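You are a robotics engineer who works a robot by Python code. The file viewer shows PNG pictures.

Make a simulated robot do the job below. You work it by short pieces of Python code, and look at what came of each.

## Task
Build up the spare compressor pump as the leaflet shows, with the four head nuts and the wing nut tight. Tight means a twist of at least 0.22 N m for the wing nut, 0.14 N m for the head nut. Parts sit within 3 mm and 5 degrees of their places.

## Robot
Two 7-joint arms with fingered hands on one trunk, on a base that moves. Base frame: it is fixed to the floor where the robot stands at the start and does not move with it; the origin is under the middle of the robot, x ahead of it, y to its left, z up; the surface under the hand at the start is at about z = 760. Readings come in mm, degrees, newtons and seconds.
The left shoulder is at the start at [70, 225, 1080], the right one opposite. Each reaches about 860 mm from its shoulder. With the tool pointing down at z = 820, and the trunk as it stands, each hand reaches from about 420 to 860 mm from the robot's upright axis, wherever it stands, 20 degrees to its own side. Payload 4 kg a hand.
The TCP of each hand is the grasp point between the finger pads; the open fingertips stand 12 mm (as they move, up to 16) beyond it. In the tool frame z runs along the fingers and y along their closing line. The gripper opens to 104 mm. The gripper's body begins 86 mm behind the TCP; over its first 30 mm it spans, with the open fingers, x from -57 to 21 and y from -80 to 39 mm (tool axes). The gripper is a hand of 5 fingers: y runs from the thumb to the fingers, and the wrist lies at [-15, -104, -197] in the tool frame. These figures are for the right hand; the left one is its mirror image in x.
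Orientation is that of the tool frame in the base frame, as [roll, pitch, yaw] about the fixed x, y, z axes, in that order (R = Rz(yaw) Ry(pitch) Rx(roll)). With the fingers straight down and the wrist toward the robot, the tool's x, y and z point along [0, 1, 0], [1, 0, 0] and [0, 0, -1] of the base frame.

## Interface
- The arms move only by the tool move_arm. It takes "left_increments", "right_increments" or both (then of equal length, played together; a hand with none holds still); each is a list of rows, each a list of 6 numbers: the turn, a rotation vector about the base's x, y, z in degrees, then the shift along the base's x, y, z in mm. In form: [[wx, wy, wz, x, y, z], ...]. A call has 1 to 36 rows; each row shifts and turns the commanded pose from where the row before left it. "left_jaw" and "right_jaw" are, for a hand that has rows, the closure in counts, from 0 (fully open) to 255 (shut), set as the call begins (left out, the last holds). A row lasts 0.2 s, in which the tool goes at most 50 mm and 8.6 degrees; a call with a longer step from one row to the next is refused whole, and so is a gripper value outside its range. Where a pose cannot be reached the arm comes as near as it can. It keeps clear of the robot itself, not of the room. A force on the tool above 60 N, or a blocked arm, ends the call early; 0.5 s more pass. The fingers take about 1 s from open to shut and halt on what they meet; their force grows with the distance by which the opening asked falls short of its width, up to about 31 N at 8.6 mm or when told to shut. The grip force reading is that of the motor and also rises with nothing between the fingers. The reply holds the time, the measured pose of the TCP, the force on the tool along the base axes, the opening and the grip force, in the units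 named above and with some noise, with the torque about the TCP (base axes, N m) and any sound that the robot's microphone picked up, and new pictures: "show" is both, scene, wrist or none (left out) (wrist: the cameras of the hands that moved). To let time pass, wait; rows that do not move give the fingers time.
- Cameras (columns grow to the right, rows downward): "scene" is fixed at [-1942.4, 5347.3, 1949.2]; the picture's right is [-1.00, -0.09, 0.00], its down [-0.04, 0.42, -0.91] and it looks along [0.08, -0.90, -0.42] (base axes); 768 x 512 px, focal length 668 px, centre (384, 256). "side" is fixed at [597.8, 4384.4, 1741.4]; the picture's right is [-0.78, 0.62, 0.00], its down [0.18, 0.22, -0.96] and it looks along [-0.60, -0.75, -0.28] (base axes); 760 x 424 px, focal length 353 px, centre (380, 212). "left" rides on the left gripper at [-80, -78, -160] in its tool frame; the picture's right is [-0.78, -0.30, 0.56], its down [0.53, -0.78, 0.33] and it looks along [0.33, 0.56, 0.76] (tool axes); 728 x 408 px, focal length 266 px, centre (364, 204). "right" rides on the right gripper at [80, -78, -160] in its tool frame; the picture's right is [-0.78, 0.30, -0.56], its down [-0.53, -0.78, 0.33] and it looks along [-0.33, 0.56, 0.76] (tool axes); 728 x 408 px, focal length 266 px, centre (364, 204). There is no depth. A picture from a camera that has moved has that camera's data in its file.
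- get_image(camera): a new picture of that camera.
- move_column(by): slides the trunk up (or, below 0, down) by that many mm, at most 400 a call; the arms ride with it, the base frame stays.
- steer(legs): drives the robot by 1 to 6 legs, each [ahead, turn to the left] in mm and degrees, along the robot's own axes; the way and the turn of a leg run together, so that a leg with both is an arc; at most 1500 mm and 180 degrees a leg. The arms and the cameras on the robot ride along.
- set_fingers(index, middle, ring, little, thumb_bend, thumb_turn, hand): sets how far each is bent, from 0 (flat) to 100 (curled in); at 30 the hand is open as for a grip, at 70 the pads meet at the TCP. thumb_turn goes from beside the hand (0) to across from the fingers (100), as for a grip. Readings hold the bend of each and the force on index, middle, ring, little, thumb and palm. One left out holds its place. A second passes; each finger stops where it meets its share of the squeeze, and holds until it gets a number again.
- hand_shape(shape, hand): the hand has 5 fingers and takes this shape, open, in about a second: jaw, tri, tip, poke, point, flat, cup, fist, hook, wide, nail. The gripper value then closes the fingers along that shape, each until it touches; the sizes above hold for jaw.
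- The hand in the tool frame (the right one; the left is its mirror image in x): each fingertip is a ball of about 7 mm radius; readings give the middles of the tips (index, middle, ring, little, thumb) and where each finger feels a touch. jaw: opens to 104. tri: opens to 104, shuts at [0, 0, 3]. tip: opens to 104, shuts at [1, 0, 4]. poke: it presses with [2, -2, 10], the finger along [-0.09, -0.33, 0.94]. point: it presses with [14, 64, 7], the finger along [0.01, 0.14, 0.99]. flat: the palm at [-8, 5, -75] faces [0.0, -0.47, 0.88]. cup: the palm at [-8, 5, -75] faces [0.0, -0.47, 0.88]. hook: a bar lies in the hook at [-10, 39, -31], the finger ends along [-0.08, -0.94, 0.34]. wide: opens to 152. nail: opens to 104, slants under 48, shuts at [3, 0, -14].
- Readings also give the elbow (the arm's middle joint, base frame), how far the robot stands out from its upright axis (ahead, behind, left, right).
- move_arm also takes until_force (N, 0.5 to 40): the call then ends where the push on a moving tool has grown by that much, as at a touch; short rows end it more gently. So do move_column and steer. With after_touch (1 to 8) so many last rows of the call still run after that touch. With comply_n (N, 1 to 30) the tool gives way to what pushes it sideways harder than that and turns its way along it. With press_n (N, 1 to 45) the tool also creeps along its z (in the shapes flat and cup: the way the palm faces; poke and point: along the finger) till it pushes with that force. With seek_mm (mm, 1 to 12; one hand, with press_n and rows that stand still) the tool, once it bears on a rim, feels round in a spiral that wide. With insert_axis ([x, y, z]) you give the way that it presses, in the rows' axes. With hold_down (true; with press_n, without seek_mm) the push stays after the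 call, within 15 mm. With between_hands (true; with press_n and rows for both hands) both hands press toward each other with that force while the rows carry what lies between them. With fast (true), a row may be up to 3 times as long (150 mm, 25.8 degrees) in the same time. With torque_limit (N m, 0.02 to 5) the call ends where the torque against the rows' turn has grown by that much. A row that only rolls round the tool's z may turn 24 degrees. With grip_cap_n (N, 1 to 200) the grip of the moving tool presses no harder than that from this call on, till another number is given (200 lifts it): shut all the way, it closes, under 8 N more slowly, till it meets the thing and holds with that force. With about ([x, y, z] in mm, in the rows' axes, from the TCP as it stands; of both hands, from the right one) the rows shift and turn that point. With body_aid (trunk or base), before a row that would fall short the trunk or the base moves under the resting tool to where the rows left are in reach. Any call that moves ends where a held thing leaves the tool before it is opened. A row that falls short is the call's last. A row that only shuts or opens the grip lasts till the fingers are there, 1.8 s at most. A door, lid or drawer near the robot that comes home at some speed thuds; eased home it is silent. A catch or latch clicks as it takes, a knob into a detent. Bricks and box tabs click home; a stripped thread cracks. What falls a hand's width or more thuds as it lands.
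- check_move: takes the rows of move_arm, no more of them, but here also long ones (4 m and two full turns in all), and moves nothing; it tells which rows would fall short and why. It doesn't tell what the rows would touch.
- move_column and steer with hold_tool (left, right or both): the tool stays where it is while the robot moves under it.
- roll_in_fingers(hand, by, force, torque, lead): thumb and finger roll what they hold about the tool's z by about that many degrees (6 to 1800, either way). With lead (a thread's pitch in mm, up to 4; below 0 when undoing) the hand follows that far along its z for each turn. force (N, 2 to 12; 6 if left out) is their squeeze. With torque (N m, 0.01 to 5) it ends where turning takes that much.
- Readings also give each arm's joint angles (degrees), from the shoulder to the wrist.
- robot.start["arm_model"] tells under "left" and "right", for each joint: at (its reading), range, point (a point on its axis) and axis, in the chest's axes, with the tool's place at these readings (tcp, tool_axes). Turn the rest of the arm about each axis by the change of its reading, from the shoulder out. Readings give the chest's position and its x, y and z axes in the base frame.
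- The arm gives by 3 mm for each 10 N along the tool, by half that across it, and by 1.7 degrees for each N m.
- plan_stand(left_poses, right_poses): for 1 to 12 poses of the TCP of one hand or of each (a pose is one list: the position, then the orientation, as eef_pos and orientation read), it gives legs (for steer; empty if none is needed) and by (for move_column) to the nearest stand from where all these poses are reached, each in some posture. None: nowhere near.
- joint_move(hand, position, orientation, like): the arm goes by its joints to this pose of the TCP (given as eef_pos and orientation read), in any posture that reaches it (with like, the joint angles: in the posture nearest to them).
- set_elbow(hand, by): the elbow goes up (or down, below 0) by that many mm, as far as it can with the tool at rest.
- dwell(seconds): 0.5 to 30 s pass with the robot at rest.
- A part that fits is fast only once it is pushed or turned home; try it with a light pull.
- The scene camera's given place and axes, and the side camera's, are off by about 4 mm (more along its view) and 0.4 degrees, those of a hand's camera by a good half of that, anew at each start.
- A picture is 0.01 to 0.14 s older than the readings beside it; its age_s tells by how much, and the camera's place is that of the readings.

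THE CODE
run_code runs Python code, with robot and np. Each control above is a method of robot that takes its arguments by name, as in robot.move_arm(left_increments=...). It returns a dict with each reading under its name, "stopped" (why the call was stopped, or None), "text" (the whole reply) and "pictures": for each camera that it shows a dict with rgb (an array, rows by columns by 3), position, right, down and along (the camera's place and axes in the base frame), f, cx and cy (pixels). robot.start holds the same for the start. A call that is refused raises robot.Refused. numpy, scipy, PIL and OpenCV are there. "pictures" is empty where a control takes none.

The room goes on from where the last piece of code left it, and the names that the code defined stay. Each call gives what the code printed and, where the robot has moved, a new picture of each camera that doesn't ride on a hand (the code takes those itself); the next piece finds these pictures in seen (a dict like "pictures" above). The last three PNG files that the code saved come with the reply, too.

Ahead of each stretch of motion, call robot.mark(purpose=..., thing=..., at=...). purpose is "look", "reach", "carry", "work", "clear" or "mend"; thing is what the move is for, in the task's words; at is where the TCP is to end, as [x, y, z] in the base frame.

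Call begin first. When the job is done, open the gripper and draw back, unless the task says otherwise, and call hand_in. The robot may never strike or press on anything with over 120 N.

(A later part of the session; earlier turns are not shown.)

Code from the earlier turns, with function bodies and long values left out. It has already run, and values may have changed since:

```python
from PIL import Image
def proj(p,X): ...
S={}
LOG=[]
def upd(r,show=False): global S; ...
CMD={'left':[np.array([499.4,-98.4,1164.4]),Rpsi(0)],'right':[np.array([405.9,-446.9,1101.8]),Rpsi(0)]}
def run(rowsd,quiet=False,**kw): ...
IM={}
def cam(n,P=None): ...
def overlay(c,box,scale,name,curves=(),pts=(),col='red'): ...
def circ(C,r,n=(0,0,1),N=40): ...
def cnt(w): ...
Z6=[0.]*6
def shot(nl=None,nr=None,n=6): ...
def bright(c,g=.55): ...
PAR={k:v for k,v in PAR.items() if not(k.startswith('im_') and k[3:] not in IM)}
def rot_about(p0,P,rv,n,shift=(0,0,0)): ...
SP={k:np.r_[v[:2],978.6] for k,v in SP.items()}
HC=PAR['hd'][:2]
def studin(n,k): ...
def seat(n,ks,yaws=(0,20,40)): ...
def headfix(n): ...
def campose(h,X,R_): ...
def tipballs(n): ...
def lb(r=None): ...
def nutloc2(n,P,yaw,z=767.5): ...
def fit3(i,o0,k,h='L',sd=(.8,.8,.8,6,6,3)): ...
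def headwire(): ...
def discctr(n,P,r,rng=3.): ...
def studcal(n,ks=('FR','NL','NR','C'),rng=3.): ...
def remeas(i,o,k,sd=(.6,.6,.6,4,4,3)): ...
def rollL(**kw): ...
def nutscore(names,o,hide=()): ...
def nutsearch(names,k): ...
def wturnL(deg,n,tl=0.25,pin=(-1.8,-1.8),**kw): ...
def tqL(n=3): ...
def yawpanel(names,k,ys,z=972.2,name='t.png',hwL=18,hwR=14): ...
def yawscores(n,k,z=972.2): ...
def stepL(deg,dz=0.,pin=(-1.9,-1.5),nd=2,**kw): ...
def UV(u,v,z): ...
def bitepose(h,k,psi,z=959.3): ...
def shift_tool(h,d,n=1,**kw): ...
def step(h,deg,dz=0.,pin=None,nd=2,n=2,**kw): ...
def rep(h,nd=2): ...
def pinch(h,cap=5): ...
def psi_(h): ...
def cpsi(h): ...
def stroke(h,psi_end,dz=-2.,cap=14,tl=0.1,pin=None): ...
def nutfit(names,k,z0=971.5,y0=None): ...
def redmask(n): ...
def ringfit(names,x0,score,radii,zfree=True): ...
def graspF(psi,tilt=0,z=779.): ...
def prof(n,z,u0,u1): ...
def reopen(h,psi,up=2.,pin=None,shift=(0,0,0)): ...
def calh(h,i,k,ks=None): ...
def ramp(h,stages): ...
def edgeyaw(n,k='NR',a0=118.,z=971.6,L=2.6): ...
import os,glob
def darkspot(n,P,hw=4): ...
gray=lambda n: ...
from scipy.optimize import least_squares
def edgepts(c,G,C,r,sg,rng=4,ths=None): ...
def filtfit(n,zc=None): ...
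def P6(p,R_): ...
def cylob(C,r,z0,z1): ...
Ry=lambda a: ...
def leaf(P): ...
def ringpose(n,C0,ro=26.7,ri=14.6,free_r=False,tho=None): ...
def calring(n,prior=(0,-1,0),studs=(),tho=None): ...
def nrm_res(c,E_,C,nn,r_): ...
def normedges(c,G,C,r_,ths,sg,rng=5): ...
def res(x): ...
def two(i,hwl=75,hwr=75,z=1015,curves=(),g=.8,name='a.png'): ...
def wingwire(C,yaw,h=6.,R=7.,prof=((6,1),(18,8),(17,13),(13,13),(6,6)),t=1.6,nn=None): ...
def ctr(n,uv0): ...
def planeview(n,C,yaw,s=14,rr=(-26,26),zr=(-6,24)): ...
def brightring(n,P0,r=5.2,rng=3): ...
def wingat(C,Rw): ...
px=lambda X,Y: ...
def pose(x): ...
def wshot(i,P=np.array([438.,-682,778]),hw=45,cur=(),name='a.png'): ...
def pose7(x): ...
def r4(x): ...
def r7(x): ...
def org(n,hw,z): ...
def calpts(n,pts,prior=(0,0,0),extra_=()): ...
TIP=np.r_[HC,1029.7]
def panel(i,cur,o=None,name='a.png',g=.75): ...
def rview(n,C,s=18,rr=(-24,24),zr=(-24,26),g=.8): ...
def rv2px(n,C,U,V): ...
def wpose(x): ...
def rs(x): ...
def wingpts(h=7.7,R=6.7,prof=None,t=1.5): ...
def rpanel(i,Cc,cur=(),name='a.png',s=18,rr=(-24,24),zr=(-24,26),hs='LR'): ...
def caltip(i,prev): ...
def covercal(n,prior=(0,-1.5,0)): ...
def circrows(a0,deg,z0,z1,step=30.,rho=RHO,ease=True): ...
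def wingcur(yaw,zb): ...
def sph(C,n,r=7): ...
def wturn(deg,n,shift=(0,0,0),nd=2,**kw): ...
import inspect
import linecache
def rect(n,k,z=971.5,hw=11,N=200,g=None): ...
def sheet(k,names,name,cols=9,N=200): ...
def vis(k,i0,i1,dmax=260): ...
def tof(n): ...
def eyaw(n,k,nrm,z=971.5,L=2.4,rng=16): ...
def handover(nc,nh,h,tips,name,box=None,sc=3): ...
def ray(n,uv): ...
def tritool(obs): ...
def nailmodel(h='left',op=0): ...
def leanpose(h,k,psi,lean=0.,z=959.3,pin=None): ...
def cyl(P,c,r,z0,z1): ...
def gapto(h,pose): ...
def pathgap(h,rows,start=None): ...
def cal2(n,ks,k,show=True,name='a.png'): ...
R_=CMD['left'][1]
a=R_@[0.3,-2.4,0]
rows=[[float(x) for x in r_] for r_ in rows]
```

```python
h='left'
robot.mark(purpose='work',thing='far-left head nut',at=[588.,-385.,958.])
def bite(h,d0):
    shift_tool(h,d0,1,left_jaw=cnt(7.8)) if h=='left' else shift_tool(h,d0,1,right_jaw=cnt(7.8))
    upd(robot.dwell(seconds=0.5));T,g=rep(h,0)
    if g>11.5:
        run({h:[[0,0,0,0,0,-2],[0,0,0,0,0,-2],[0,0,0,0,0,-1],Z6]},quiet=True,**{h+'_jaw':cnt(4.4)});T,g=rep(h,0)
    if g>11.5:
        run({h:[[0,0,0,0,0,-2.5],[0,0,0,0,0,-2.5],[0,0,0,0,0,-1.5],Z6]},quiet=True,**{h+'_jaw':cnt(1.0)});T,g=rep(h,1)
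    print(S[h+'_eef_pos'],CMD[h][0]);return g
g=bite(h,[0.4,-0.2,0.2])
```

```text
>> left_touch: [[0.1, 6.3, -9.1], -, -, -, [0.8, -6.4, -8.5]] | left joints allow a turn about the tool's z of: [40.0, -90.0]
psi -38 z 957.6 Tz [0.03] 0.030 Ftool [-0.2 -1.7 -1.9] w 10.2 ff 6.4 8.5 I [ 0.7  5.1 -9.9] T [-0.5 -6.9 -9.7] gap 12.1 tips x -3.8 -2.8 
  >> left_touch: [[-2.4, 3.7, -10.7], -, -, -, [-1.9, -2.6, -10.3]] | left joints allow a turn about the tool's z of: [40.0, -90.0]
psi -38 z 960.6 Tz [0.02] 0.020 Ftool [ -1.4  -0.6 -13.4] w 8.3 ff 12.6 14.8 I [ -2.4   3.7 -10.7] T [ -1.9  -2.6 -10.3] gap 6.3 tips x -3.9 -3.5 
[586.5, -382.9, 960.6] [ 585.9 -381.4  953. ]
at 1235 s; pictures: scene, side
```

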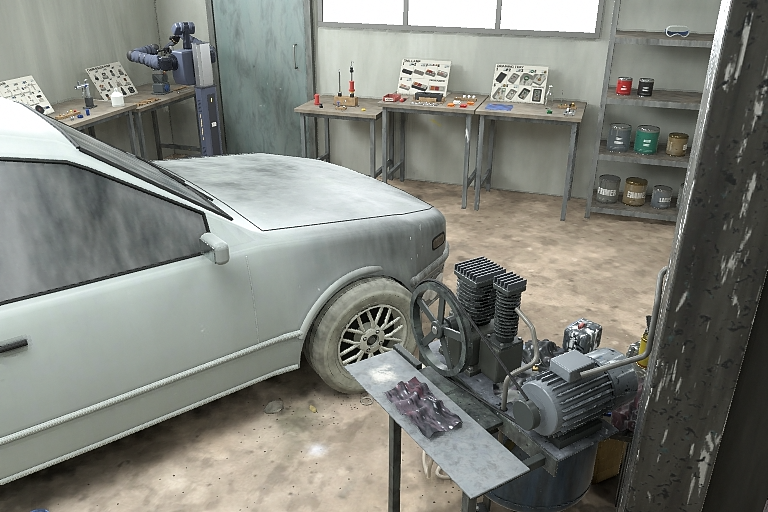

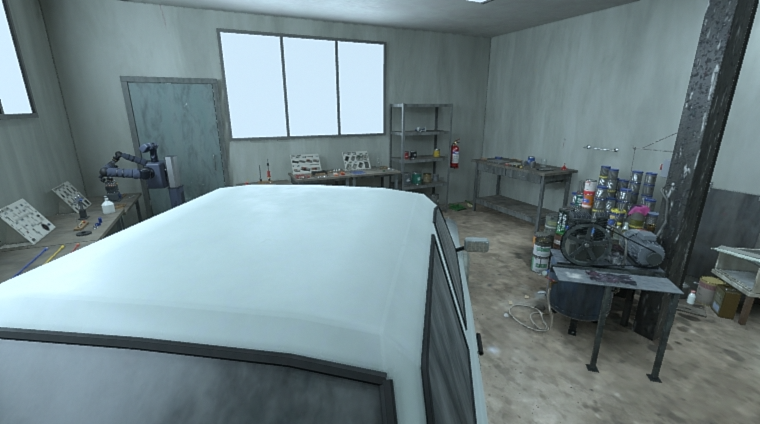

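```python
print(S['left_fingertips'],S['left_touch'],S['left_bend'])
out=[]
for i,l in enumerate(LOG):
    for h in ('left','right'):
        t=l.get(h+'_touch');p=np.array(l[h+'_eef_pos'])
        if not(t and t[0] and t[4]) or p[2]>966 or p[2]<950: continue
        k=min(SP,key=lambda k:np.linalg.norm(SP[k][:2]-p[:2]))
        if np.linalg.norm(SP[k][:2]-p[:2])>8: continue
        tp=np.array(l[h+'_fingertips']);I_,T_=np.array(t[0]),np.array(t[4]);F=l.get(h+'_mean force') or l[h+'_contact_force']
        out.append((i,h,k,l[h+'_shape'],p[2],l[h+'_grip_width'],l[h+'_finger forces'][0],F[2],tp[0],tp[4],I_,T_,l[h+'_torque'][2]))
# average in runs of like readings
runs=[]
for o in out:
    if runs and runs[-1][-1][1:4]==o[1:4] and o[0]-runs[-1][-1][0]==1 and abs(o[5]-runs[-1][0][5])<.6 and abs(o[6]-runs[-1][0][6])<4: runs[-1].append(o)
    else: runs.append([o])
for r_ in runs:
    if len(r_)<2 and r_[0][0]<630: continue
    m=lambda j:np.mean([o[j] for o in r_],0)
    print(r_[0][0],len(r_),r_[0][1][0],r_[0][2],r_[0][3],'z %.1f w %.1f ff %.0f Fz %.0f T %.2f'%(m(4),m(5),m(6),m(7),m(12)),'tipI',np.round(m(8),1),'tipT',np.round(m(9),1),'dI',np.round(m(10)-m(8),1),'dT',np.round(m(11)-m(9),1),'zw %.1f %.1f'%(m(4)-m(10)[2],m(4)-m(11)[2]),'gap %.1f'%np.linalg.norm((m(10)-m(11))[:2]))
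```

```text
[[-3.9, 9.6, -16.5], [8.1, -1.6, -59.2], [24.8, -4.1, -66.2], [37.7, -5.2, -70.0], [-3.5, -8.5, -16.6]] [[-2.4, 3.7, -10.7], None, None, None, [-1.9, -2.6, -10.3]] [75.0, 100.0, 100.0, 100.0, 100.0, 100.0]
111 2 r FR nail z 962.2 w 7.4 ff 10 Fz 1 T -0.05 tipI [  3.3  10.6 -13. ] tipT [  2.7 -13.6 -14.7] dI [-0.  -5.8  5.3] dT [-3.4  4.8  7.5] zw 969.9 969.4 gap 14.2
113 2 r FR nail z 961.8 w 7.2 ff 17 Fz 3 T -0.03 tipI [  3.3   9.9 -13. ] tipT [  2.2 -13.3 -14.6] dI [-1.6 -4.7  5.1] dT [-2.9  4.9  8. ] zw 969.6 968.4 gap 13.9
116 2 r FR nail z 962.1 w 0.6 ff 24 Fz 5 T 0.03 tipI [  4.    5.5 -13.7] tipT [  0.7  -9.6 -15.4] dI [-2.6 -3.3  5.2] dT [0.6 3.6 4.4] zw 970.6 973.1 gap 8.3
136 2 r FR nail z 962.2 w 7.0 ff 9 Fz 1 T -0.01 tipI [  4.4  10.3 -12.9] tipT [  3.3 -13.7 -14.3] dI [-2.5 -5.4  4.8] dT [-4.8  5.6  6. ] zw 970.2 970.6 gap 13.4
140 3 r FR nail z 962.5 w 2.7 ff 15 Fz 3 T 0.04 tipI [  4.7   7.1 -13.8] tipT [  2.1 -11.1 -16.5] dI [-5.1 -5.2  4.5] dT [-1.1  4.9  5.8] zw 971.8 973.2 gap 8.2
199 2 l FL nail z 958.7 w 7.6 ff 2 Fz 8 T 0.01 tipI [ -3.6  10.4 -14.5] tipT [ -2.  -12.8 -16. ] dI [ 3.9 -5.6  5.4] dT [3.4 4.2 7.2] zw 967.9 967.5 gap 13.4
201 7 l FL nail z 960.7 w 5.9 ff 30 Fz 14 T 0.08 tipI [ -4.2   6.7 -14.8] tipT [ -3.7 -11.  -16.2] dI [ 1.1 -3.8  4.9] dT [3.4 3.1 8.3] zw 970.6 968.6 gap 11.1
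208 3 l FL nail z 961.0 w 5.4 ff 26 Fz 13 T 0.12 tipI [ -4.2   6.7 -14.8] tipT [ -4.1 -11.2 -16.3] dI [ 0.6 -3.7  4.8] dT [3.5 3.2 8.4] zw 971.0 968.9 gap 11.4
211 5 l FL nail z 960.6 w 5.0 ff 37 Fz 18 T 0.10 tipI [ -3.6   6.7 -16.3] tipT [ -4.1 -11.2 -16.3] dI [-0.6 -3.7  6.3] dT [3.1 3.2 8.2] zw 970.6 968.7 gap 11.5
221 18 l FL nail z 959.9 w 8.7 ff 13 Fz 5 T 0.01 tipI [ -3.1  10.5 -14.1] tipT [ -1.8 -13.5 -15. ] dI [ 0.5 -5.   5.9] dT [-1.6  4.9  5.6] zw 968.1 969.3 gap 14.2
239 13 l FL nail z 959.0 w 7.7 ff 18 Fz 5 T 0.09 tipI [ -3.5   9.5 -14.4] tipT [ -2.4 -13.9 -15.4] dI [ 0.4 -4.2  6.4] dT [1.5 5.9 6.1] zw 967.0 968.3 gap 13.5
252 5 l FL nail z 959.9 w 7.9 ff 22 Fz 7 T 0.13 tipI [ -3.   10.3 -14.2] tipT [ -2.4 -13.9 -15.4] dI [-1.9 -4.2  6.3] dT [1.3 5.8 6.3] zw 967.8 969.0 gap 14.7
257 15 l FL nail z 959.9 w 7.9 ff 28 Fz 8 T 0.16 tipI [ -3.   10.3 -14.2] tipT [ -2.4 -13.9 -15.4] dI [-2.3 -4.3  6.2] dT [1.7 6.  6.5] zw 967.9 968.8 gap 14.7
275 7 l NL nail z 959.2 w 8.0 ff 13 Fz 4 T 0.01 tipI [ -2.6   9.5 -13.3] tipT [ -2.8 -13.1 -14.4] dI [ 1.  -4.5  3.1] dT [1.8 5.2 4.2] zw 969.3 969.4 gap 12.9
285 2 l NL nail z 958.8 w 8.4 ff 13 Fz 3 T 0.01 tipI [ -3.7   9.5 -13.7] tipT [ -3.3 -12.8 -15.2] dI [ 1.9 -4.4  4.1] dT [2.7 5.3 6.4] zw 968.5 967.6 gap 12.7
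287 11 l NL nail z 958.8 w 6.9 ff 22 Fz 5 T 0.00 tipI [ -3.7   9.5 -13.7] tipT [ -3.2 -13.2 -15.1] dI [ 2.1 -4.6  4.8] dT [2.3 5.2 7.2] zw 967.8 966.7 gap 12.9
299 3 l NL nail z 959.2 w 8.5 ff 9 Fz 0 T -0.00 tipI [ -2.8  10.1 -14. ] tipT [ -1.1 -13.4 -14.9] dI [-2.2 -3.9  4.8] dT [-1.8  4.4  5.7] zw 968.3 968.4 gap 15.4
305 2 l NL nail z 959.3 w 6.8 ff 16 Fz 3 T 0.03 tipI [ -3.2   9.7 -13.3] tipT [ -2.9 -12.7 -15.5] dI [ 2.1 -5.1  5.2] dT [1.2 4.1 5.4] zw 967.4 969.4 gap 13.1
307 6 l NL nail z 959.8 w 6.3 ff 26 Fz 6 T 0.06 tipI [ -3.2   9.7 -13.3] tipT [ -3.4 -13.  -14.6] dI [ 2.1 -4.8  6.1] dT [2.  5.1 6.2] zw 967.0 968.1 gap 12.8
313 18 l NL nail z 959.6 w 5.6 ff 29 Fz 6 T 0.15 tipI [ -3.7   9.9 -13.8] tipT [ -1.7 -13.  -14.9] dI [-0.3 -4.7  6.9] dT [-0.1  5.   6.1] zw 966.5 968.3 gap 13.3
335 2 l NL nail z 959.8 w 7.7 ff 27 Fz 5 T 0.04 tipI [ -2.8  11.  -13. ] tipT [ -3.1 -11.9 -15.6] dI [ 1.9 -4.8  5. ] dT [2.2 5.2 7.1] zw 967.8 968.3 gap 12.9
337 16 l NL nail z 959.4 w 7.0 ff 26 Fz 5 T 0.11 tipI [ -2.8  11.  -13. ] tipT [ -4.  -12.1 -14.9] dI [ 0.6 -5.   4.9] dT [2.5 5.  6.7] zw 967.6 967.7 gap 13.2
353 4 l NL nail z 962.4 w 2.3 ff 23 Fz 10 T 0.03 tipI [ -3.5   7.1 -14.8] tipT [  0.5  -9.5 -16.1] dI [-3.3 -4.8  6.4] dT [-6.1  4.5  7.1] zw 970.8 971.4 gap 7.3
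362 9 r FR nail z 961.2 w 6.7 ff 25 Fz 5 T 0.01 tipI [  4.    9.9 -12.5] tipT [  2.2 -12.9 -15.1] dI [-4.  -4.8  4.5] dT [-2.1  4.9  7. ] zw 969.2 969.3 gap 13.1
371 11 r FR nail z 960.9 w 5.3 ff 25 Fz 5 T 0.03 tipI [  3.8  10.3 -13. ] tipT [  2.5 -12.6 -14.7] dI [-3.5 -5.2  5. ] dT [-2.4  4.7  7. ] zw 968.9 968.5 gap 13.0
389 9 r FR nail z 961.7 w 6.6 ff 30 Fz 9 T 0.05 tipI [  4.    9.  -13.9] tipT [  1.5 -11.8 -15.2] dI [-4.  -4.2  6.2] dT [-2.3  3.8  7.1] zw 969.5 969.8 gap 12.9
398 13 r FR nail z 962.2 w 6.5 ff 30 Fz 9 T 0.07 tipI [  4.2   9.8 -14.6] tipT [  1.5 -11.8 -15.2] dI [-4.1 -5.   6.5] dT [-1.1  3.8  6.8] zw 970.2 970.5 gap 12.9
412 2 r FR nail z 962.7 w 4.2 ff 24 Fz 9 T 0.08 tipI [  5.    7.2 -15.1] tipT [  1.8 -12.  -14.8] dI [-0.5 -4.4  4.2] dT [3.2 4.  6.9] zw 973.6 970.6 gap 10.9
419 14 r FR nail z 959.1 w 5.5 ff 25 Fz 4 T 0.09 tipI [  2.7  10.2 -12.8] tipT [  1.4 -13.1 -15. ] dI [-2.2 -5.5  5.9] dT [0.4 4.9 6.9] zw 966.0 967.2 gap 13.1
433 24 r FR nail z 959.4 w 4.9 ff 27 Fz 6 T 0.15 tipI [  3.3  10.4 -12.8] tipT [  1.6 -13.3 -15.2] dI [-2.4 -5.4  6.1] dT [2.5 5.4 7.2] zw 966.1 967.4 gap 13.2
461 2 r FR nail z 959.5 w 8.6 ff 23 Fz 6 T 0.04 tipI [  3.6  11.4 -14.2] tipT [  1.6 -13.5 -14.6] dI [-4.2 -6.4  5.4] dT [-2.4  5.2  5.6] zw 968.3 968.5 gap 13.4
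463 14 r FR nail z 959.6 w 8.5 ff 28 Fz 6 T 0.15 tipI [  4.6  11.1 -13.8] tipT [  1.4 -13.2 -15.5] dI [-4.6 -5.   5.8] dT [0.  5.  6.3] zw 967.6 968.9 gap 14.3
477 8 r FR nail z 959.8 w 9.3 ff 28 Fz 7 T 0.21 tipI [  4.6  11.1 -13.8] tipT [  1.9 -12.8 -14.7] dI [-4.5 -5.1  5.6] dT [0.1 4.7 5.8] zw 968.0 968.7 gap 14.2
501 3 r NR nail z 957.6 w 7.8 ff 3 Fz 2 T 0.02 tipI [  3.6   9.6 -13.6] tipT [  3.  -13.9 -15.6] dI [-3.3 -4.6  6.4] dT [2.2 5.1 7.1] zw 964.7 966.1 gap 14.7
507 2 r NR nail z 959.9 w 8.1 ff 7 Fz 1 T 0.00 tipI [  3.2  10.9 -12.6] tipT [  1.9 -12.4 -15.2] dI [-2.  -4.9  4.6] dT [-0.4  5.6  5.6] zw 967.9 969.5 gap 12.9
515 3 r NR nail z 960.9 w 8.0 ff 26 Fz 4 T 0.10 tipI [  3.9  11.1 -13.7] tipT [  2.2 -11.6 -14.9] dI [-2.9 -5.3  5.4] dT [1.6 4.6 5.9] zw 969.2 969.9 gap 13.1
518 5 r NR nail z 960.5 w 8.0 ff 28 Fz 7 T 0.13 tipI [  3.4  11.1 -13.9] tipT [  1.8 -11.  -15.4] dI [-1.6 -5.6  5.5] dT [3.1 4.6 6.2] zw 968.8 969.7 gap 12.4
523 3 r NR nail z 961.1 w 4.6 ff 23 Fz 9 T 0.03 tipI [  4.4   7.6 -14.5] tipT [  2.   -9.  -16.2] dI [-1.4 -3.9  5.8] dT [2.  5.1 7. ] zw 969.8 970.2 gap 7.7
533 2 r NR nail z 962.2 w 4.0 ff 22 Fz 8 T 0.01 tipI [  3.8   8.1 -15.5] tipT [  4.1  -9.3 -16. ] dI [-1.2 -5.4  6.1] dT [0.2 5.  6.6] zw 971.7 971.6 gap 7.2
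543 7 r NR nail z 959.8 w 10.3 ff 3 Fz 3 T -0.01 tipI [  3.6  11.8 -14.2] tipT [  2.3 -12.1 -15.3] dI [-2.5 -5.6  5.1] dT [-0.1  5.3  4.9] zw 969.0 970.2 gap 13.0
554 2 r NR nail z 960.0 w 8.6 ff 22 Fz 5 T 0.00 tipI [  4.2  11.4 -14.1] tipT [  3.9 -11.7 -15.1] dI [-4.4 -5.5  6.6] dT [-3.   4.6  5.4] zw 967.5 969.7 gap 13.1
563 2 r NR nail z 958.0 w 9.6 ff 28 Fz 7 T 0.05 tipI [  4.1  12.4 -13.6] tipT [  2.4 -12.4 -15.4] dI [-4.6 -6.9  5.4] dT [-2.9  5.6  6.1] zw 966.2 967.3 gap 12.3
566 2 r NR nail z 961.3 w 5.8 ff 24 Fz 11 T 0.03 tipI [  3.8   9.4 -14.8] tipT [  1.6  -9.1 -16.6] dI [-1.6 -5.6  5.6] dT [0.2 5.1 7.4] zw 970.5 970.4 gap 7.8
572 2 r NR nail z 958.3 w 9.3 ff 32 Fz 16 T 0.01 tipI [  2.9  12.5 -13.8] tipT [  2.2 -12.5 -15.7] dI [-3.5 -6.4  4.6] dT [-2.4  4.9  6.7] zw 967.5 967.3 gap 13.7
574 8 r NR nail z 957.6 w 10.2 ff 33 Fz 18 T 0.17 tipI [  3.   11.6 -14.2] tipT [  0.6 -12.7 -16.1] dI [-4.1 -5.4  5.3] dT [1.3 4.9 5.8] zw 966.5 967.9 gap 14.2
636 1 l FL nail z 957.4 w 10.9 ff 13 Fz 2 T 0.00 tipI [ -3.8  12.  -13.6] tipT [ -2.8 -11.7 -15. ] dI [ 3.9 -5.7  4.5] dT [3.6 5.3 6.5] zw 966.5 965.9 gap 12.7
637 1 l FL nail z 957.6 w 10.2 ff 6 Fz 2 T 0.03 tipI [ -3.8  12.  -13.6] tipT [ -2.8 -11.7 -15. ] dI [ 4.5 -6.9  3.7] dT [2.3 4.8 5.3] zw 967.5 967.3 gap 12.1
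638 1 l FL nail z 960.6 w 8.3 ff 13 Fz 13 T 0.02 tipI [ -3.9   9.6 -16.5] tipT [ -3.5  -8.5 -16.6] dI [ 1.5 -5.9  5.8] dT [1.6 5.9 6.3] zw 971.3 970.9 gap 6.3
at 1235 s; pictures: none, as the robot has not moved
```

```python
h='left'
robot.mark(purpose='mend',thing='far-left head nut',at=[587.3,-384.3,959.4])
rows=[[0,0,0,0,0,4.5],[0,0,0,0,0,3.3],Z6,[0,0,0,0,0,-2.0]]
run({h:rows},left_jaw=cnt(14.5),quiet=True);rep(h,0);print(S['left_eef_pos'],CMD[h][0],S['left_fingertips'],S['left_bend'])
shot('L208',n=8);s=cal2('L208',('NL','NR'),'FL',name='a.png');print(IM['L208']['raw'])
for i in range(630,len(LOG)): print(i,LOG[i]['left_bend'],LOG[i]['left_grip_width'],LOG[i]['left_fingertips'][0],LOG[i]['left_fingertips'][4])
```

```text
>> left_touch: [-, -, -, -, [-2.9, -8.0, -12.9]] | left joints allow a turn about the tool's z of: [40.0, -90.0]
psi -38 z 958.8 Tz [0.01] 0.010 Ftool [ 0.8 -1.4 -0.1] w 14.2 ff 0.1 0.7 I [0. 0. 0.] T [0. 0. 0.] gap 0.0 tips x -2.4 -1.3 
[588.5, -382.0, 958.8] [ 585.9 -381.4  958.8] [[-2.4, 12.8, -14.6], [8.8, -4.5, -53.9], [24.9, -5.8, -62.6], [37.5, -6.8, -66.1], [-1.3, -14.3, -15.5]] [74.0, 98.0, 99.0, 100.0, 50.0, 100.0]
NL [16.9 -0.4  0.4] NR [18.9 -1.   0. ] res [-0.2 -0.2  0.2  0.2]
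L208 stud top in tool [ -3.4  -1.8 -19.5] cam corr [-0.2 -1.3 -0.1  0.  -0.  -0.1]
[array([ 588.4, -384.6,  959.5]), array([ 588.5, -382. ,  958.8])]
630 [42.0, 42.0, 95.0, 96.0, 42.0, 99.0] 72.1 [-9.0, 42.9, 3.8] [0.6, -43.9, 3.1]
631 [42.0, 42.0, 95.0, 96.0, 42.0, 99.0] 72.1 [-9.0, 42.9, 3.8] [0.6, -43.9, 3.1]
632 [42.0, 42.0, 95.0, 96.0, 42.0, 99.0] 72.1 [-9.0, 42.9, 3.8] [0.6, -43.9, 3.1]
633 [30.0, 90.0, 95.0, 96.0, 35.0, 98.0] 98.0 [-0.1, 59.0, 2.4] [0.8, -59.3, 0.9]
634 [73.0, 93.0, 95.0, 96.0, 50.0, 100.0] 15.3 [-2.8, 15.3, -12.9] [-1.6, -15.5, -14.8]
635 [73.0, 93.0, 95.0, 96.0, 50.0, 100.0] 15.3 [-2.8, 15.3, -12.9] [-1.6, -15.5, -14.8]
636 [74.0, 97.0, 99.0, 100.0, 50.0, 100.0] 10.9 [-3.8, 12.0, -13.6] [-2.8, -11.7, -15.0]
637 [74.0, 100.0, 100.0, 100.0, 50.0, 100.0] 10.2 [-3.8, 12.0, -13.6] [-2.8, -11.7, -15.0]
638 [75.0, 100.0, 100.0, 100.0, 100.0, 100.0] 8.3 [-3.9, 9.6, -16.5] [-3.5, -8.5, -16.6]
639 [74.0, 98.0, 99.0, 100.0, 50.0, 100.0] 14.2 [-2.4, 12.8, -14.6] [-1.3, -14.3, -15.5]
at 1240 s; pictures: scene, side, a.png
```

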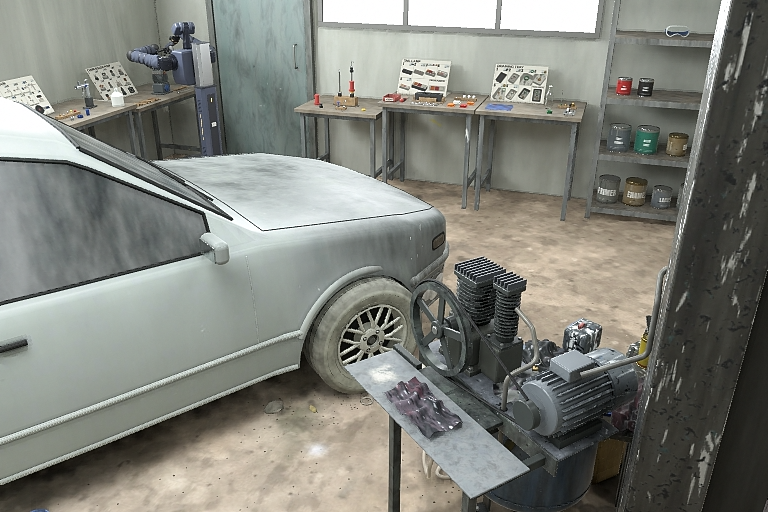

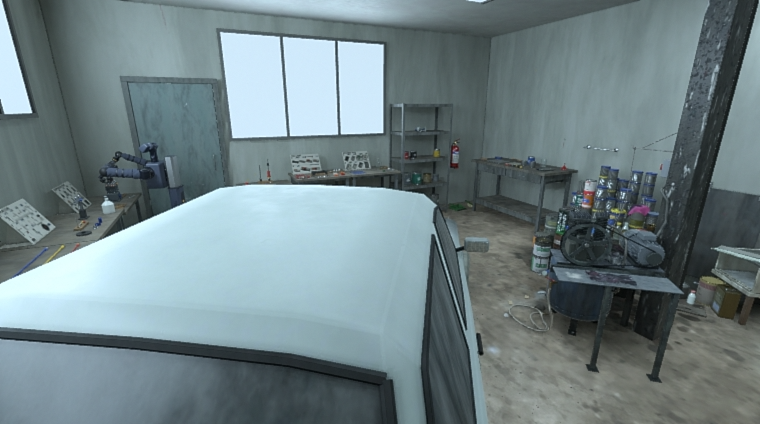

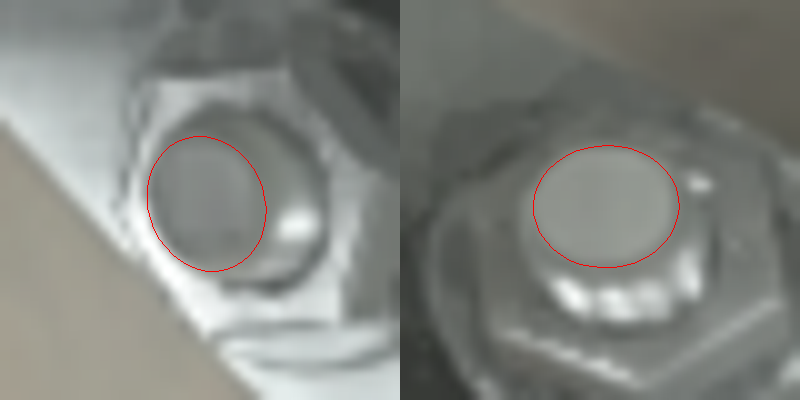

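```python
robot.mark(purpose='work',thing='far-left head nut',at=[588.,-385.,959.])
def zw(h):
    t=S.get(h+'_touch')
    return (round(S[h+'_eef_pos'][2]-t[0][2],1),round(S[h+'_eef_pos'][2]-t[4][2],1)) if t and t[0] and t[4] else None
t_,g_=pinch('left');print(zw('left'),S['left_fingertips'][0],S['left_fingertips'][4])
if g_>11.8:
    t_,g_=step('left',3,dz=-1.2,nd=1,grip_cap_n=17);print(zw('left'),S['left_fingertips'][0],S['left_fingertips'][4])
```

```text
>> left_mean force: [0.11, 0.21, 0.9] | left_touch: [[-2.5, 4.8, -9.5], -, -, -, [-4.1, -8.0, -12.0]] | right_mean force: [0.08, -0.08, -0.03] | left joints allow a turn about the tool's z of: [40.0, -90.0]
psi -38 z 959.3 Tz [-0.06] -0.060 Ftool [ 0.2 -0.  -0.9] w 8.7 ff 4.8 4.5 I [-2.5  4.8 -9.5] T [ -4.1  -8.  -12. ] gap 12.9 tips x -2.7 -3.1 
(968.8, 971.3) [-2.7, 11.2, -12.6] [-3.1, -13.2, -16.5]
psi -41 z 961.3 Tz [0.04, 0.02] 0.030 Ftool [ 3.6 -0.3 -8.5] w 6.0 ff 13.6 13.5 I [-4.5  2.6 -9.8] T [ -4.2  -5.  -10.6] gap 7.6 tips x -4.5 -3.5 
(971.1, 972.0) [-4.5, 8.3, -15.2] [-3.5, -9.9, -16.8]
at 1244 s; pictures: scene, side
```

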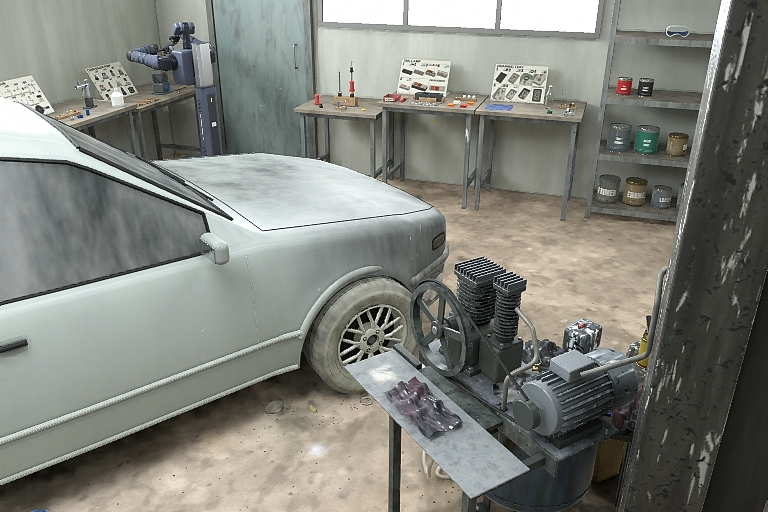

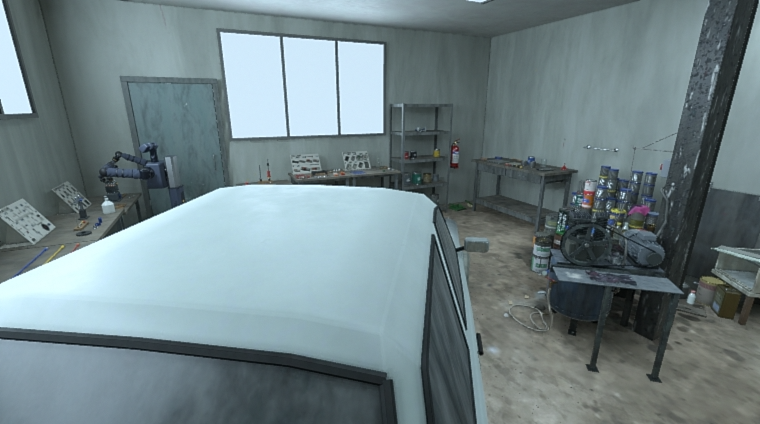

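```python
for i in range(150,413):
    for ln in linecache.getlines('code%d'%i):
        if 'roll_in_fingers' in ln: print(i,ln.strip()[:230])
for i,l in enumerate(LOG):
    if any('roll' in str(k) for k in l) or 'strokes' in str(l.get('stopped')):
        print(i,l['time'],{k:v for k,v in l.items() if 'roll' in k or k=='stopped'},l['left_eef_pos'],l['right_eef_pos'],l['left_shape'],l['right_shape'])
```

```text
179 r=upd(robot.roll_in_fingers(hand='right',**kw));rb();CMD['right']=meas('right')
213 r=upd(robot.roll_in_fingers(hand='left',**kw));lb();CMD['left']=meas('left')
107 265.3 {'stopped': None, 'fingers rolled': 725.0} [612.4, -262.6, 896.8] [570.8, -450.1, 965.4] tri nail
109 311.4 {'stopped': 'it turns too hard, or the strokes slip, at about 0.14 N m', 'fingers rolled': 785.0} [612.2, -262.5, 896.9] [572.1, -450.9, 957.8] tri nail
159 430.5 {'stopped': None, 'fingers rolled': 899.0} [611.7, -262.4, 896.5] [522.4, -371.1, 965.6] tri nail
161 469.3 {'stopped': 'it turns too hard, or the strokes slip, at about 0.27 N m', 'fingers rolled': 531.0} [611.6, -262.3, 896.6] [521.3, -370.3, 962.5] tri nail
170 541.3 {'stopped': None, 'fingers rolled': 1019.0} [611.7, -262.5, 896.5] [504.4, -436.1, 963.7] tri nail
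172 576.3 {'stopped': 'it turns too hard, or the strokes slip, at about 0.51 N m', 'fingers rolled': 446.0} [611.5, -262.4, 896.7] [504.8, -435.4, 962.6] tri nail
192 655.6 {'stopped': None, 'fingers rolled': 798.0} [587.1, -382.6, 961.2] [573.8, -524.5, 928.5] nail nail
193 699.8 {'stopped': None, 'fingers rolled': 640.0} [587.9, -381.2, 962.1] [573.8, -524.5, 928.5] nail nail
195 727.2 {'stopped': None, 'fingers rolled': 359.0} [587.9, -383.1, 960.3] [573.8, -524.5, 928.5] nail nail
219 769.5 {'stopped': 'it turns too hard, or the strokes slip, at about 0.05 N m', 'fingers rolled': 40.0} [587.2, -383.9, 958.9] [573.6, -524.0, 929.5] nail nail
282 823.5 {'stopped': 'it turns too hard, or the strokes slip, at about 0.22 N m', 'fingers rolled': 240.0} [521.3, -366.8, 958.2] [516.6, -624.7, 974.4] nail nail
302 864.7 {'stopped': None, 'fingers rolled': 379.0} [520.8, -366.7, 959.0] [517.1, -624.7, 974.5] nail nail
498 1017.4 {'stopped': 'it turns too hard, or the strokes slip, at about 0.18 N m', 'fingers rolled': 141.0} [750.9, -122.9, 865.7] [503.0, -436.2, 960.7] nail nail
at 1244 s; pictures: none, as the robot has not moved
```

```python
h='left'
robot.mark(purpose='mend',thing='far-left head nut',at=[587.5,-384.6,959.2])
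p,R_=CMD[h];P=p+R_@[-2.5,-1.6,0];d=R_@[-0.2,-0.3,0]
rows=[[0,0,0,0,0,3.5]]+rot_about(p,P,[0,0,3],2,shift=(d[0],d[1],1.5))+[[0,0,0,0,0,-2.3],[0,0,0,0,0,-1.5]]
run({h:rows},left_jaw=cnt(16.5),grip_cap_n=200,quiet=True);rep(h,0);print(S['left_eef_pos'],CMD[h][0],S['left_fingertips'][0],S['left_fingertips'][4])
def st(h): print('   zw',zw(h),S[h+'_fingertips'][0],S[h+'_fingertips'][4],np.round(CMD[h][0],1))
if not S.get('left_touch'):
    robot.mark(purpose='work',thing='far-left head nut',at=[587.5,-384.6,958.5])
    t_,g_=pinch(h);st(h)
    if g_>11.8:
        run({h:[[0,0,0,0,0,-1.5],[0,0,0,0,0,-1.2]]},quiet=True);t_,g_=rep(h,1);st(h)
```

```text
>> left joints allow a turn about the tool's z of: [40.0, -90.0]
psi -38 z 957.7 Tz [0.02] 0.020 Ftool [ 0.1  0.4 -0.2] w 15.5 ff 0.0 0.0 I [0. 0. 0.] T [0. 0. 0.] gap 0.0 tips x -3.1 -2.7 
[586.5, -381.6, 957.7] [ 585.6 -381.4  958.8] [-3.1, 16.0, -12.3] [-2.7, -15.9, -14.4]
  >> left_mean force: [1.35, -0.33, 0.24] | left_touch: [[-0.9, 6.4, -7.3], -, -, -, [-4.1, -8.0, -10.5]] | right_mean force: [-0.11, 0.01, -0.1] | left joints allow a turn about the tool's z of: [40.0, -90.0]
psi -38 z 958.3 Tz [-0.02] -0.020 Ftool [ 0.6  1.3 -0.2] w 8.8 ff 5.0 2.9 I [-0.9  6.4 -7.3] T [ -4.1  -8.  -10.5] gap 14.8 tips x -2.9 -3.2 
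   zw (965.6, 968.8) [-2.9, 11.1, -13.2] [-3.2, -13.1, -16.2] [ 585.6 -381.4  958.8]
  >> left joints allow a turn about the tool's z of: [40.0, -90.0]
psi -38 z 959.1 Tz [-0.05, 0.01] -0.020 Ftool [-0.9  2.7 -5. ] w 9.1 ff 0.1 0.0 I [0. 0. 0.] T [0. 0. 0.] gap 0.0 tips x -4.1 -3.2 
   zw None [-4.1, 11.5, -13.8] [-3.2, -11.4, -15.9] [ 585.6 -381.4  956.1]
at 1250 s; pictures: scene, side
```

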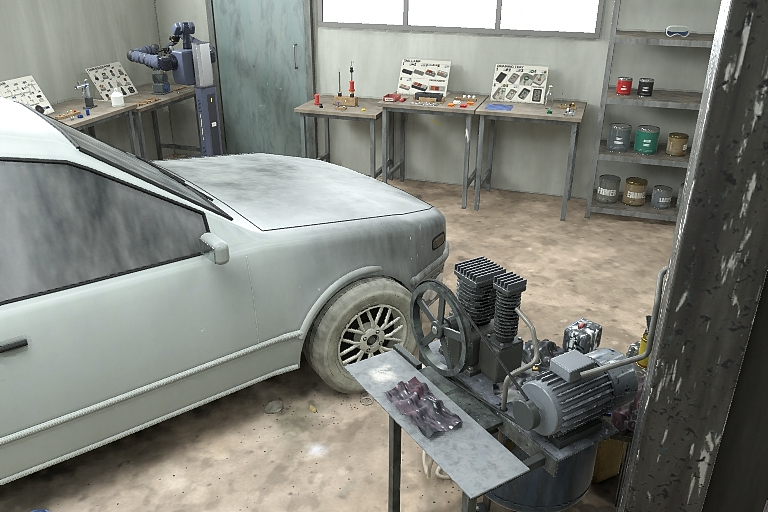

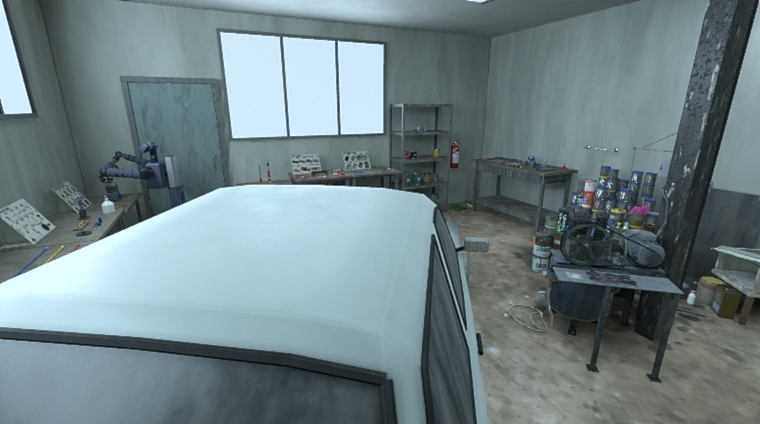

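```python
for l in LOG[-4:]:
    print(l['time'],l['left_eef_pos'],l['left_orientation'],l.get('left_mean force'),l['left_contact_force'],l['left_torque'],l['left_grip_width'],l['left_grip_force'],l['left_finger forces'],l.get('left_touch'),l['left_bend'])
shot('L209','R209',n=8);s=cal2('L209',('NL','NR'),'FL',name='a.png');print(IM['L209']['raw'])
Image.fromarray(bright(cam('L209'),.7)['rgb'][130:360,260:500]).resize((1440,1380),Image.LANCZOS).save('b.png')
Image.fromarray(bright(cam('R209'),.8)['rgb'][0:260,0:300]).resize((1500,1300),Image.LANCZOS).save('c.png')
```

```text
1245.9 [586.5, -381.6, 957.7] [-179.9, -0.1, 52.1] None [0.4, -0.2, 0.2] [0.0, -0.02, 0.02] 15.5 0.1 [0.0, 0.1, 0.0, 0.0, 0.0, 0.1] None [73.0, 94.0, 97.0, 98.0, 50.0, 100.0]
1247.8 [588.7, -383.6, 958.3] [-179.9, 0.0, 52.1] [1.35, -0.33, 0.24] [2.1, -0.8, 0.0] [-0.01, 0.04, -0.02] 8.8 5.3 [5.0, 0.0, 0.0, 0.1, 2.9, 0.0] [[-0.9, 6.4, -7.3], None, None, None, [-4.1, -8.0, -10.5]] [74.0, 100.0, 100.0, 100.0, 50.0, 100.0]
1249.0 [586.3, -384.2, 958.9] [179.8, 0.1, 52.1] None [1.6, -1.2, 7.3] [0.01, 0.06, -0.05] 8.8 5.2 [0.0, 0.0, 0.0, 0.0, 0.0, 0.0] None [74.0, 100.0, 100.0, 100.0, 50.0, 100.0]
1249.7 [587.1, -384.4, 959.1] [179.7, 0.2, 51.9] [1.62, -2.34, 5.03] [2.9, -2.3, 6.9] [0.02, 0.02, 0.01] 9.1 4.9 [0.1, 0.0, 0.0, 0.1, 0.0, 0.1] None [74.0, 96.0, 99.0, 99.0, 50.0, 100.0]
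NL [12.   1.6 -1. ] NR [16.9  0.6 -1.8] res [-0.4 -0.2  0.2  0.3]
L209 stud top in tool [ -1.2  -1.2 -19.3] cam corr [ 0.2 -0.4  0.   0.   0.  -0.2]
[array([ 585.3, -386.7,  959.3]), array([ 587.1, -384.4,  959.1])]
at 1259 s; pictures: a.png, b.png, c.png
```

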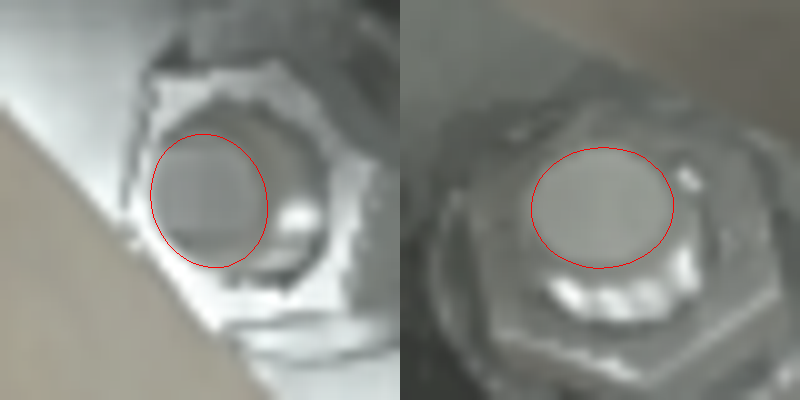

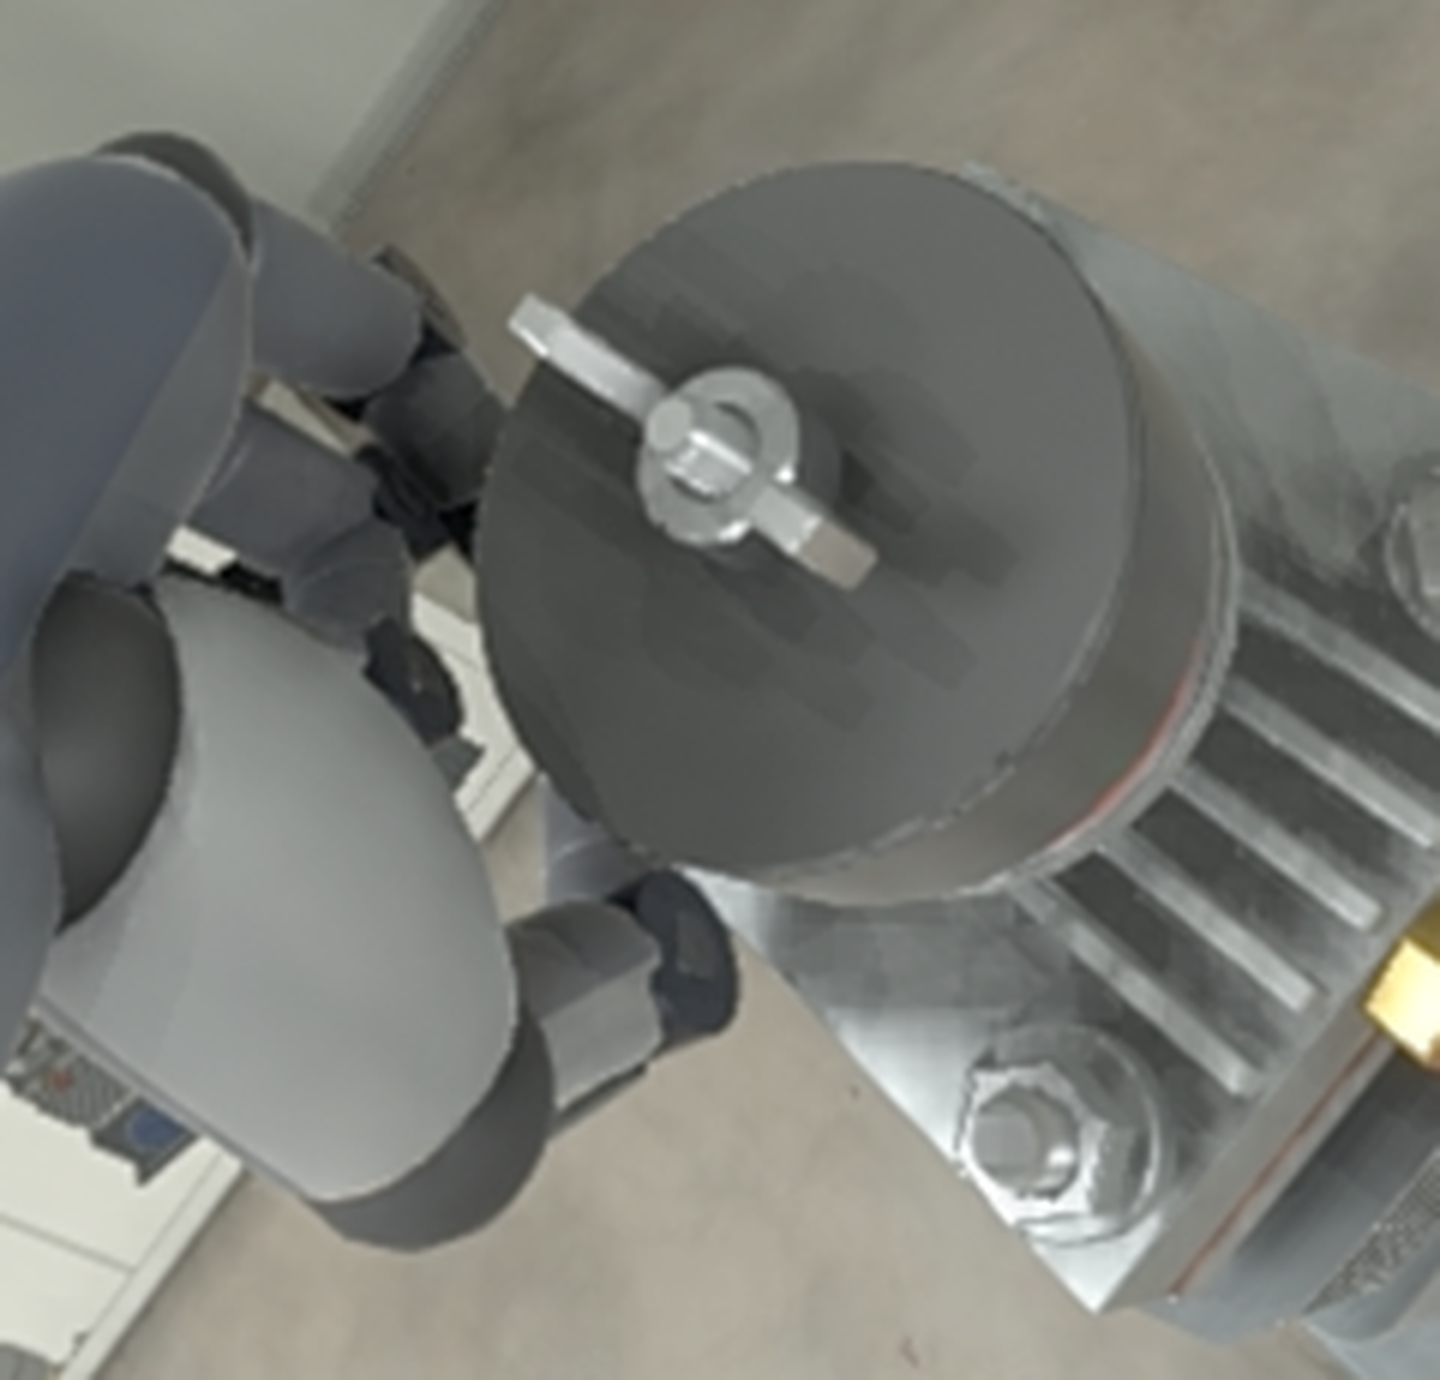

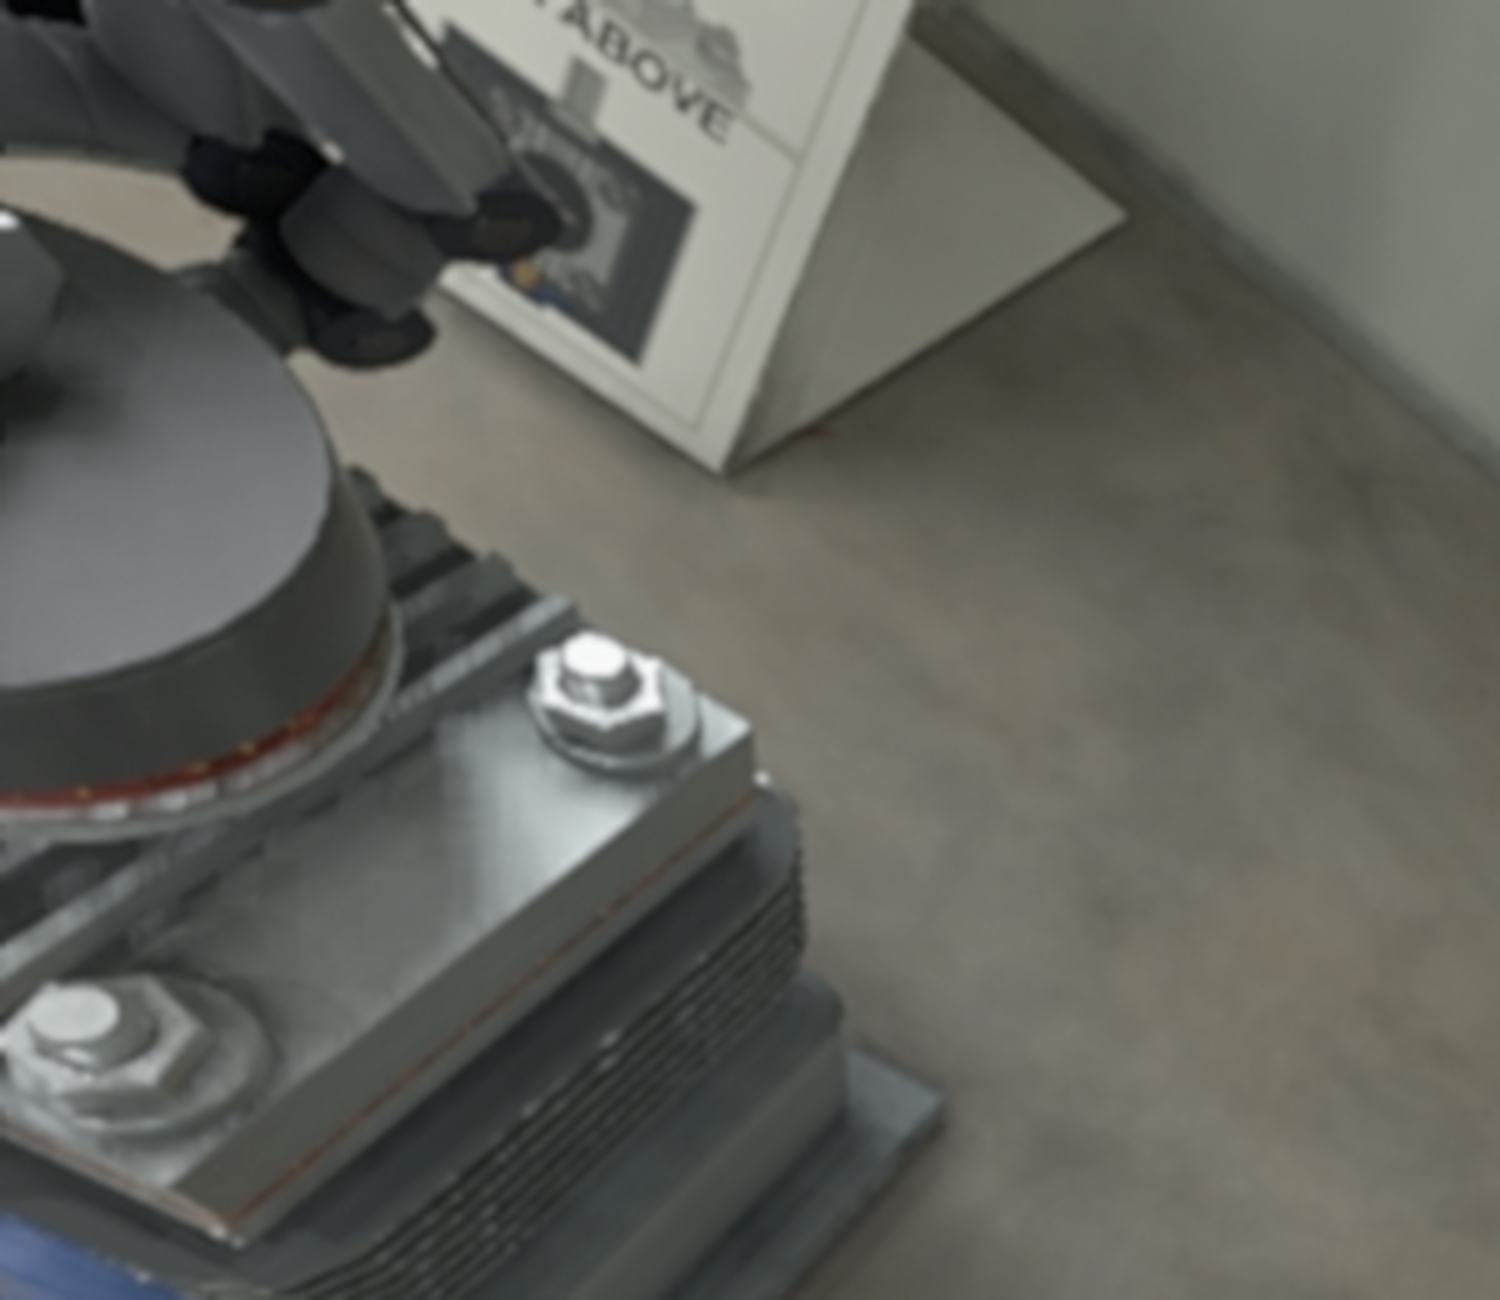

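```python
for i in range(3):
    l=upd(robot.dwell(seconds=0.5))
    print(l['time'],l['left_eef_pos'],l['left_orientation'],l.get('left_mean force'),l['left_contact_force'],l['left_torque'],l['left_grip_width'],l['left_grip_force'],l['left_finger forces'],l.get('left_touch'),l['left_bend'],l['left_fingertips'][0],l['left_fingertips'][4],l.get('heard'))
```

```text
1262.7 [586.9, -384.4, 958.6] [179.7, 0.2, 51.9] [1.51, -2.49, 5.78] [1.1, -2.7, 5.3] [0.01, 0.04, 0.02] 8.4 5.1 [1.8, 0.0, 0.1, 0.0, 1.4, 0.0] [[2.1, 6.1, -9.0], None, None, None, [0.4, -7.7, -8.7]] [74.0, 100.0, 100.0, 100.0, 50.0, 100.0] [-3.5, 11.5, -13.9] [-3.2, -11.4, -15.9] None
1263.6 [586.9, -384.4, 958.6] [179.7, 0.2, 51.9] [0.94, -2.53, 5.61] [2.0, -2.2, 5.6] [-0.03, 0.04, 0.01] 8.4 5.0 [0.0, 0.0, 0.1, 0.0, 0.0, 0.0] None [74.0, 100.0, 100.0, 100.0, 50.0, 100.0] [-3.5, 11.5, -13.9] [-3.2, -11.4, -15.9] None
1264.3 [586.9, -384.4, 958.6] [179.7, 0.2, 51.9] [1.32, -2.72, 5.7] [1.0, -2.0, 6.6] [-0.02, 0.0, -0.02] 8.4 4.6 [0.1, 0.1, 0.0, 0.0, 0.0, 0.0] None [74.0, 100.0, 100.0, 100.0, 50.0, 100.0] [-3.5, 11.5, -13.9] [-3.2, -11.4, -15.9] None
at 1265 s; pictures: scene, side
```

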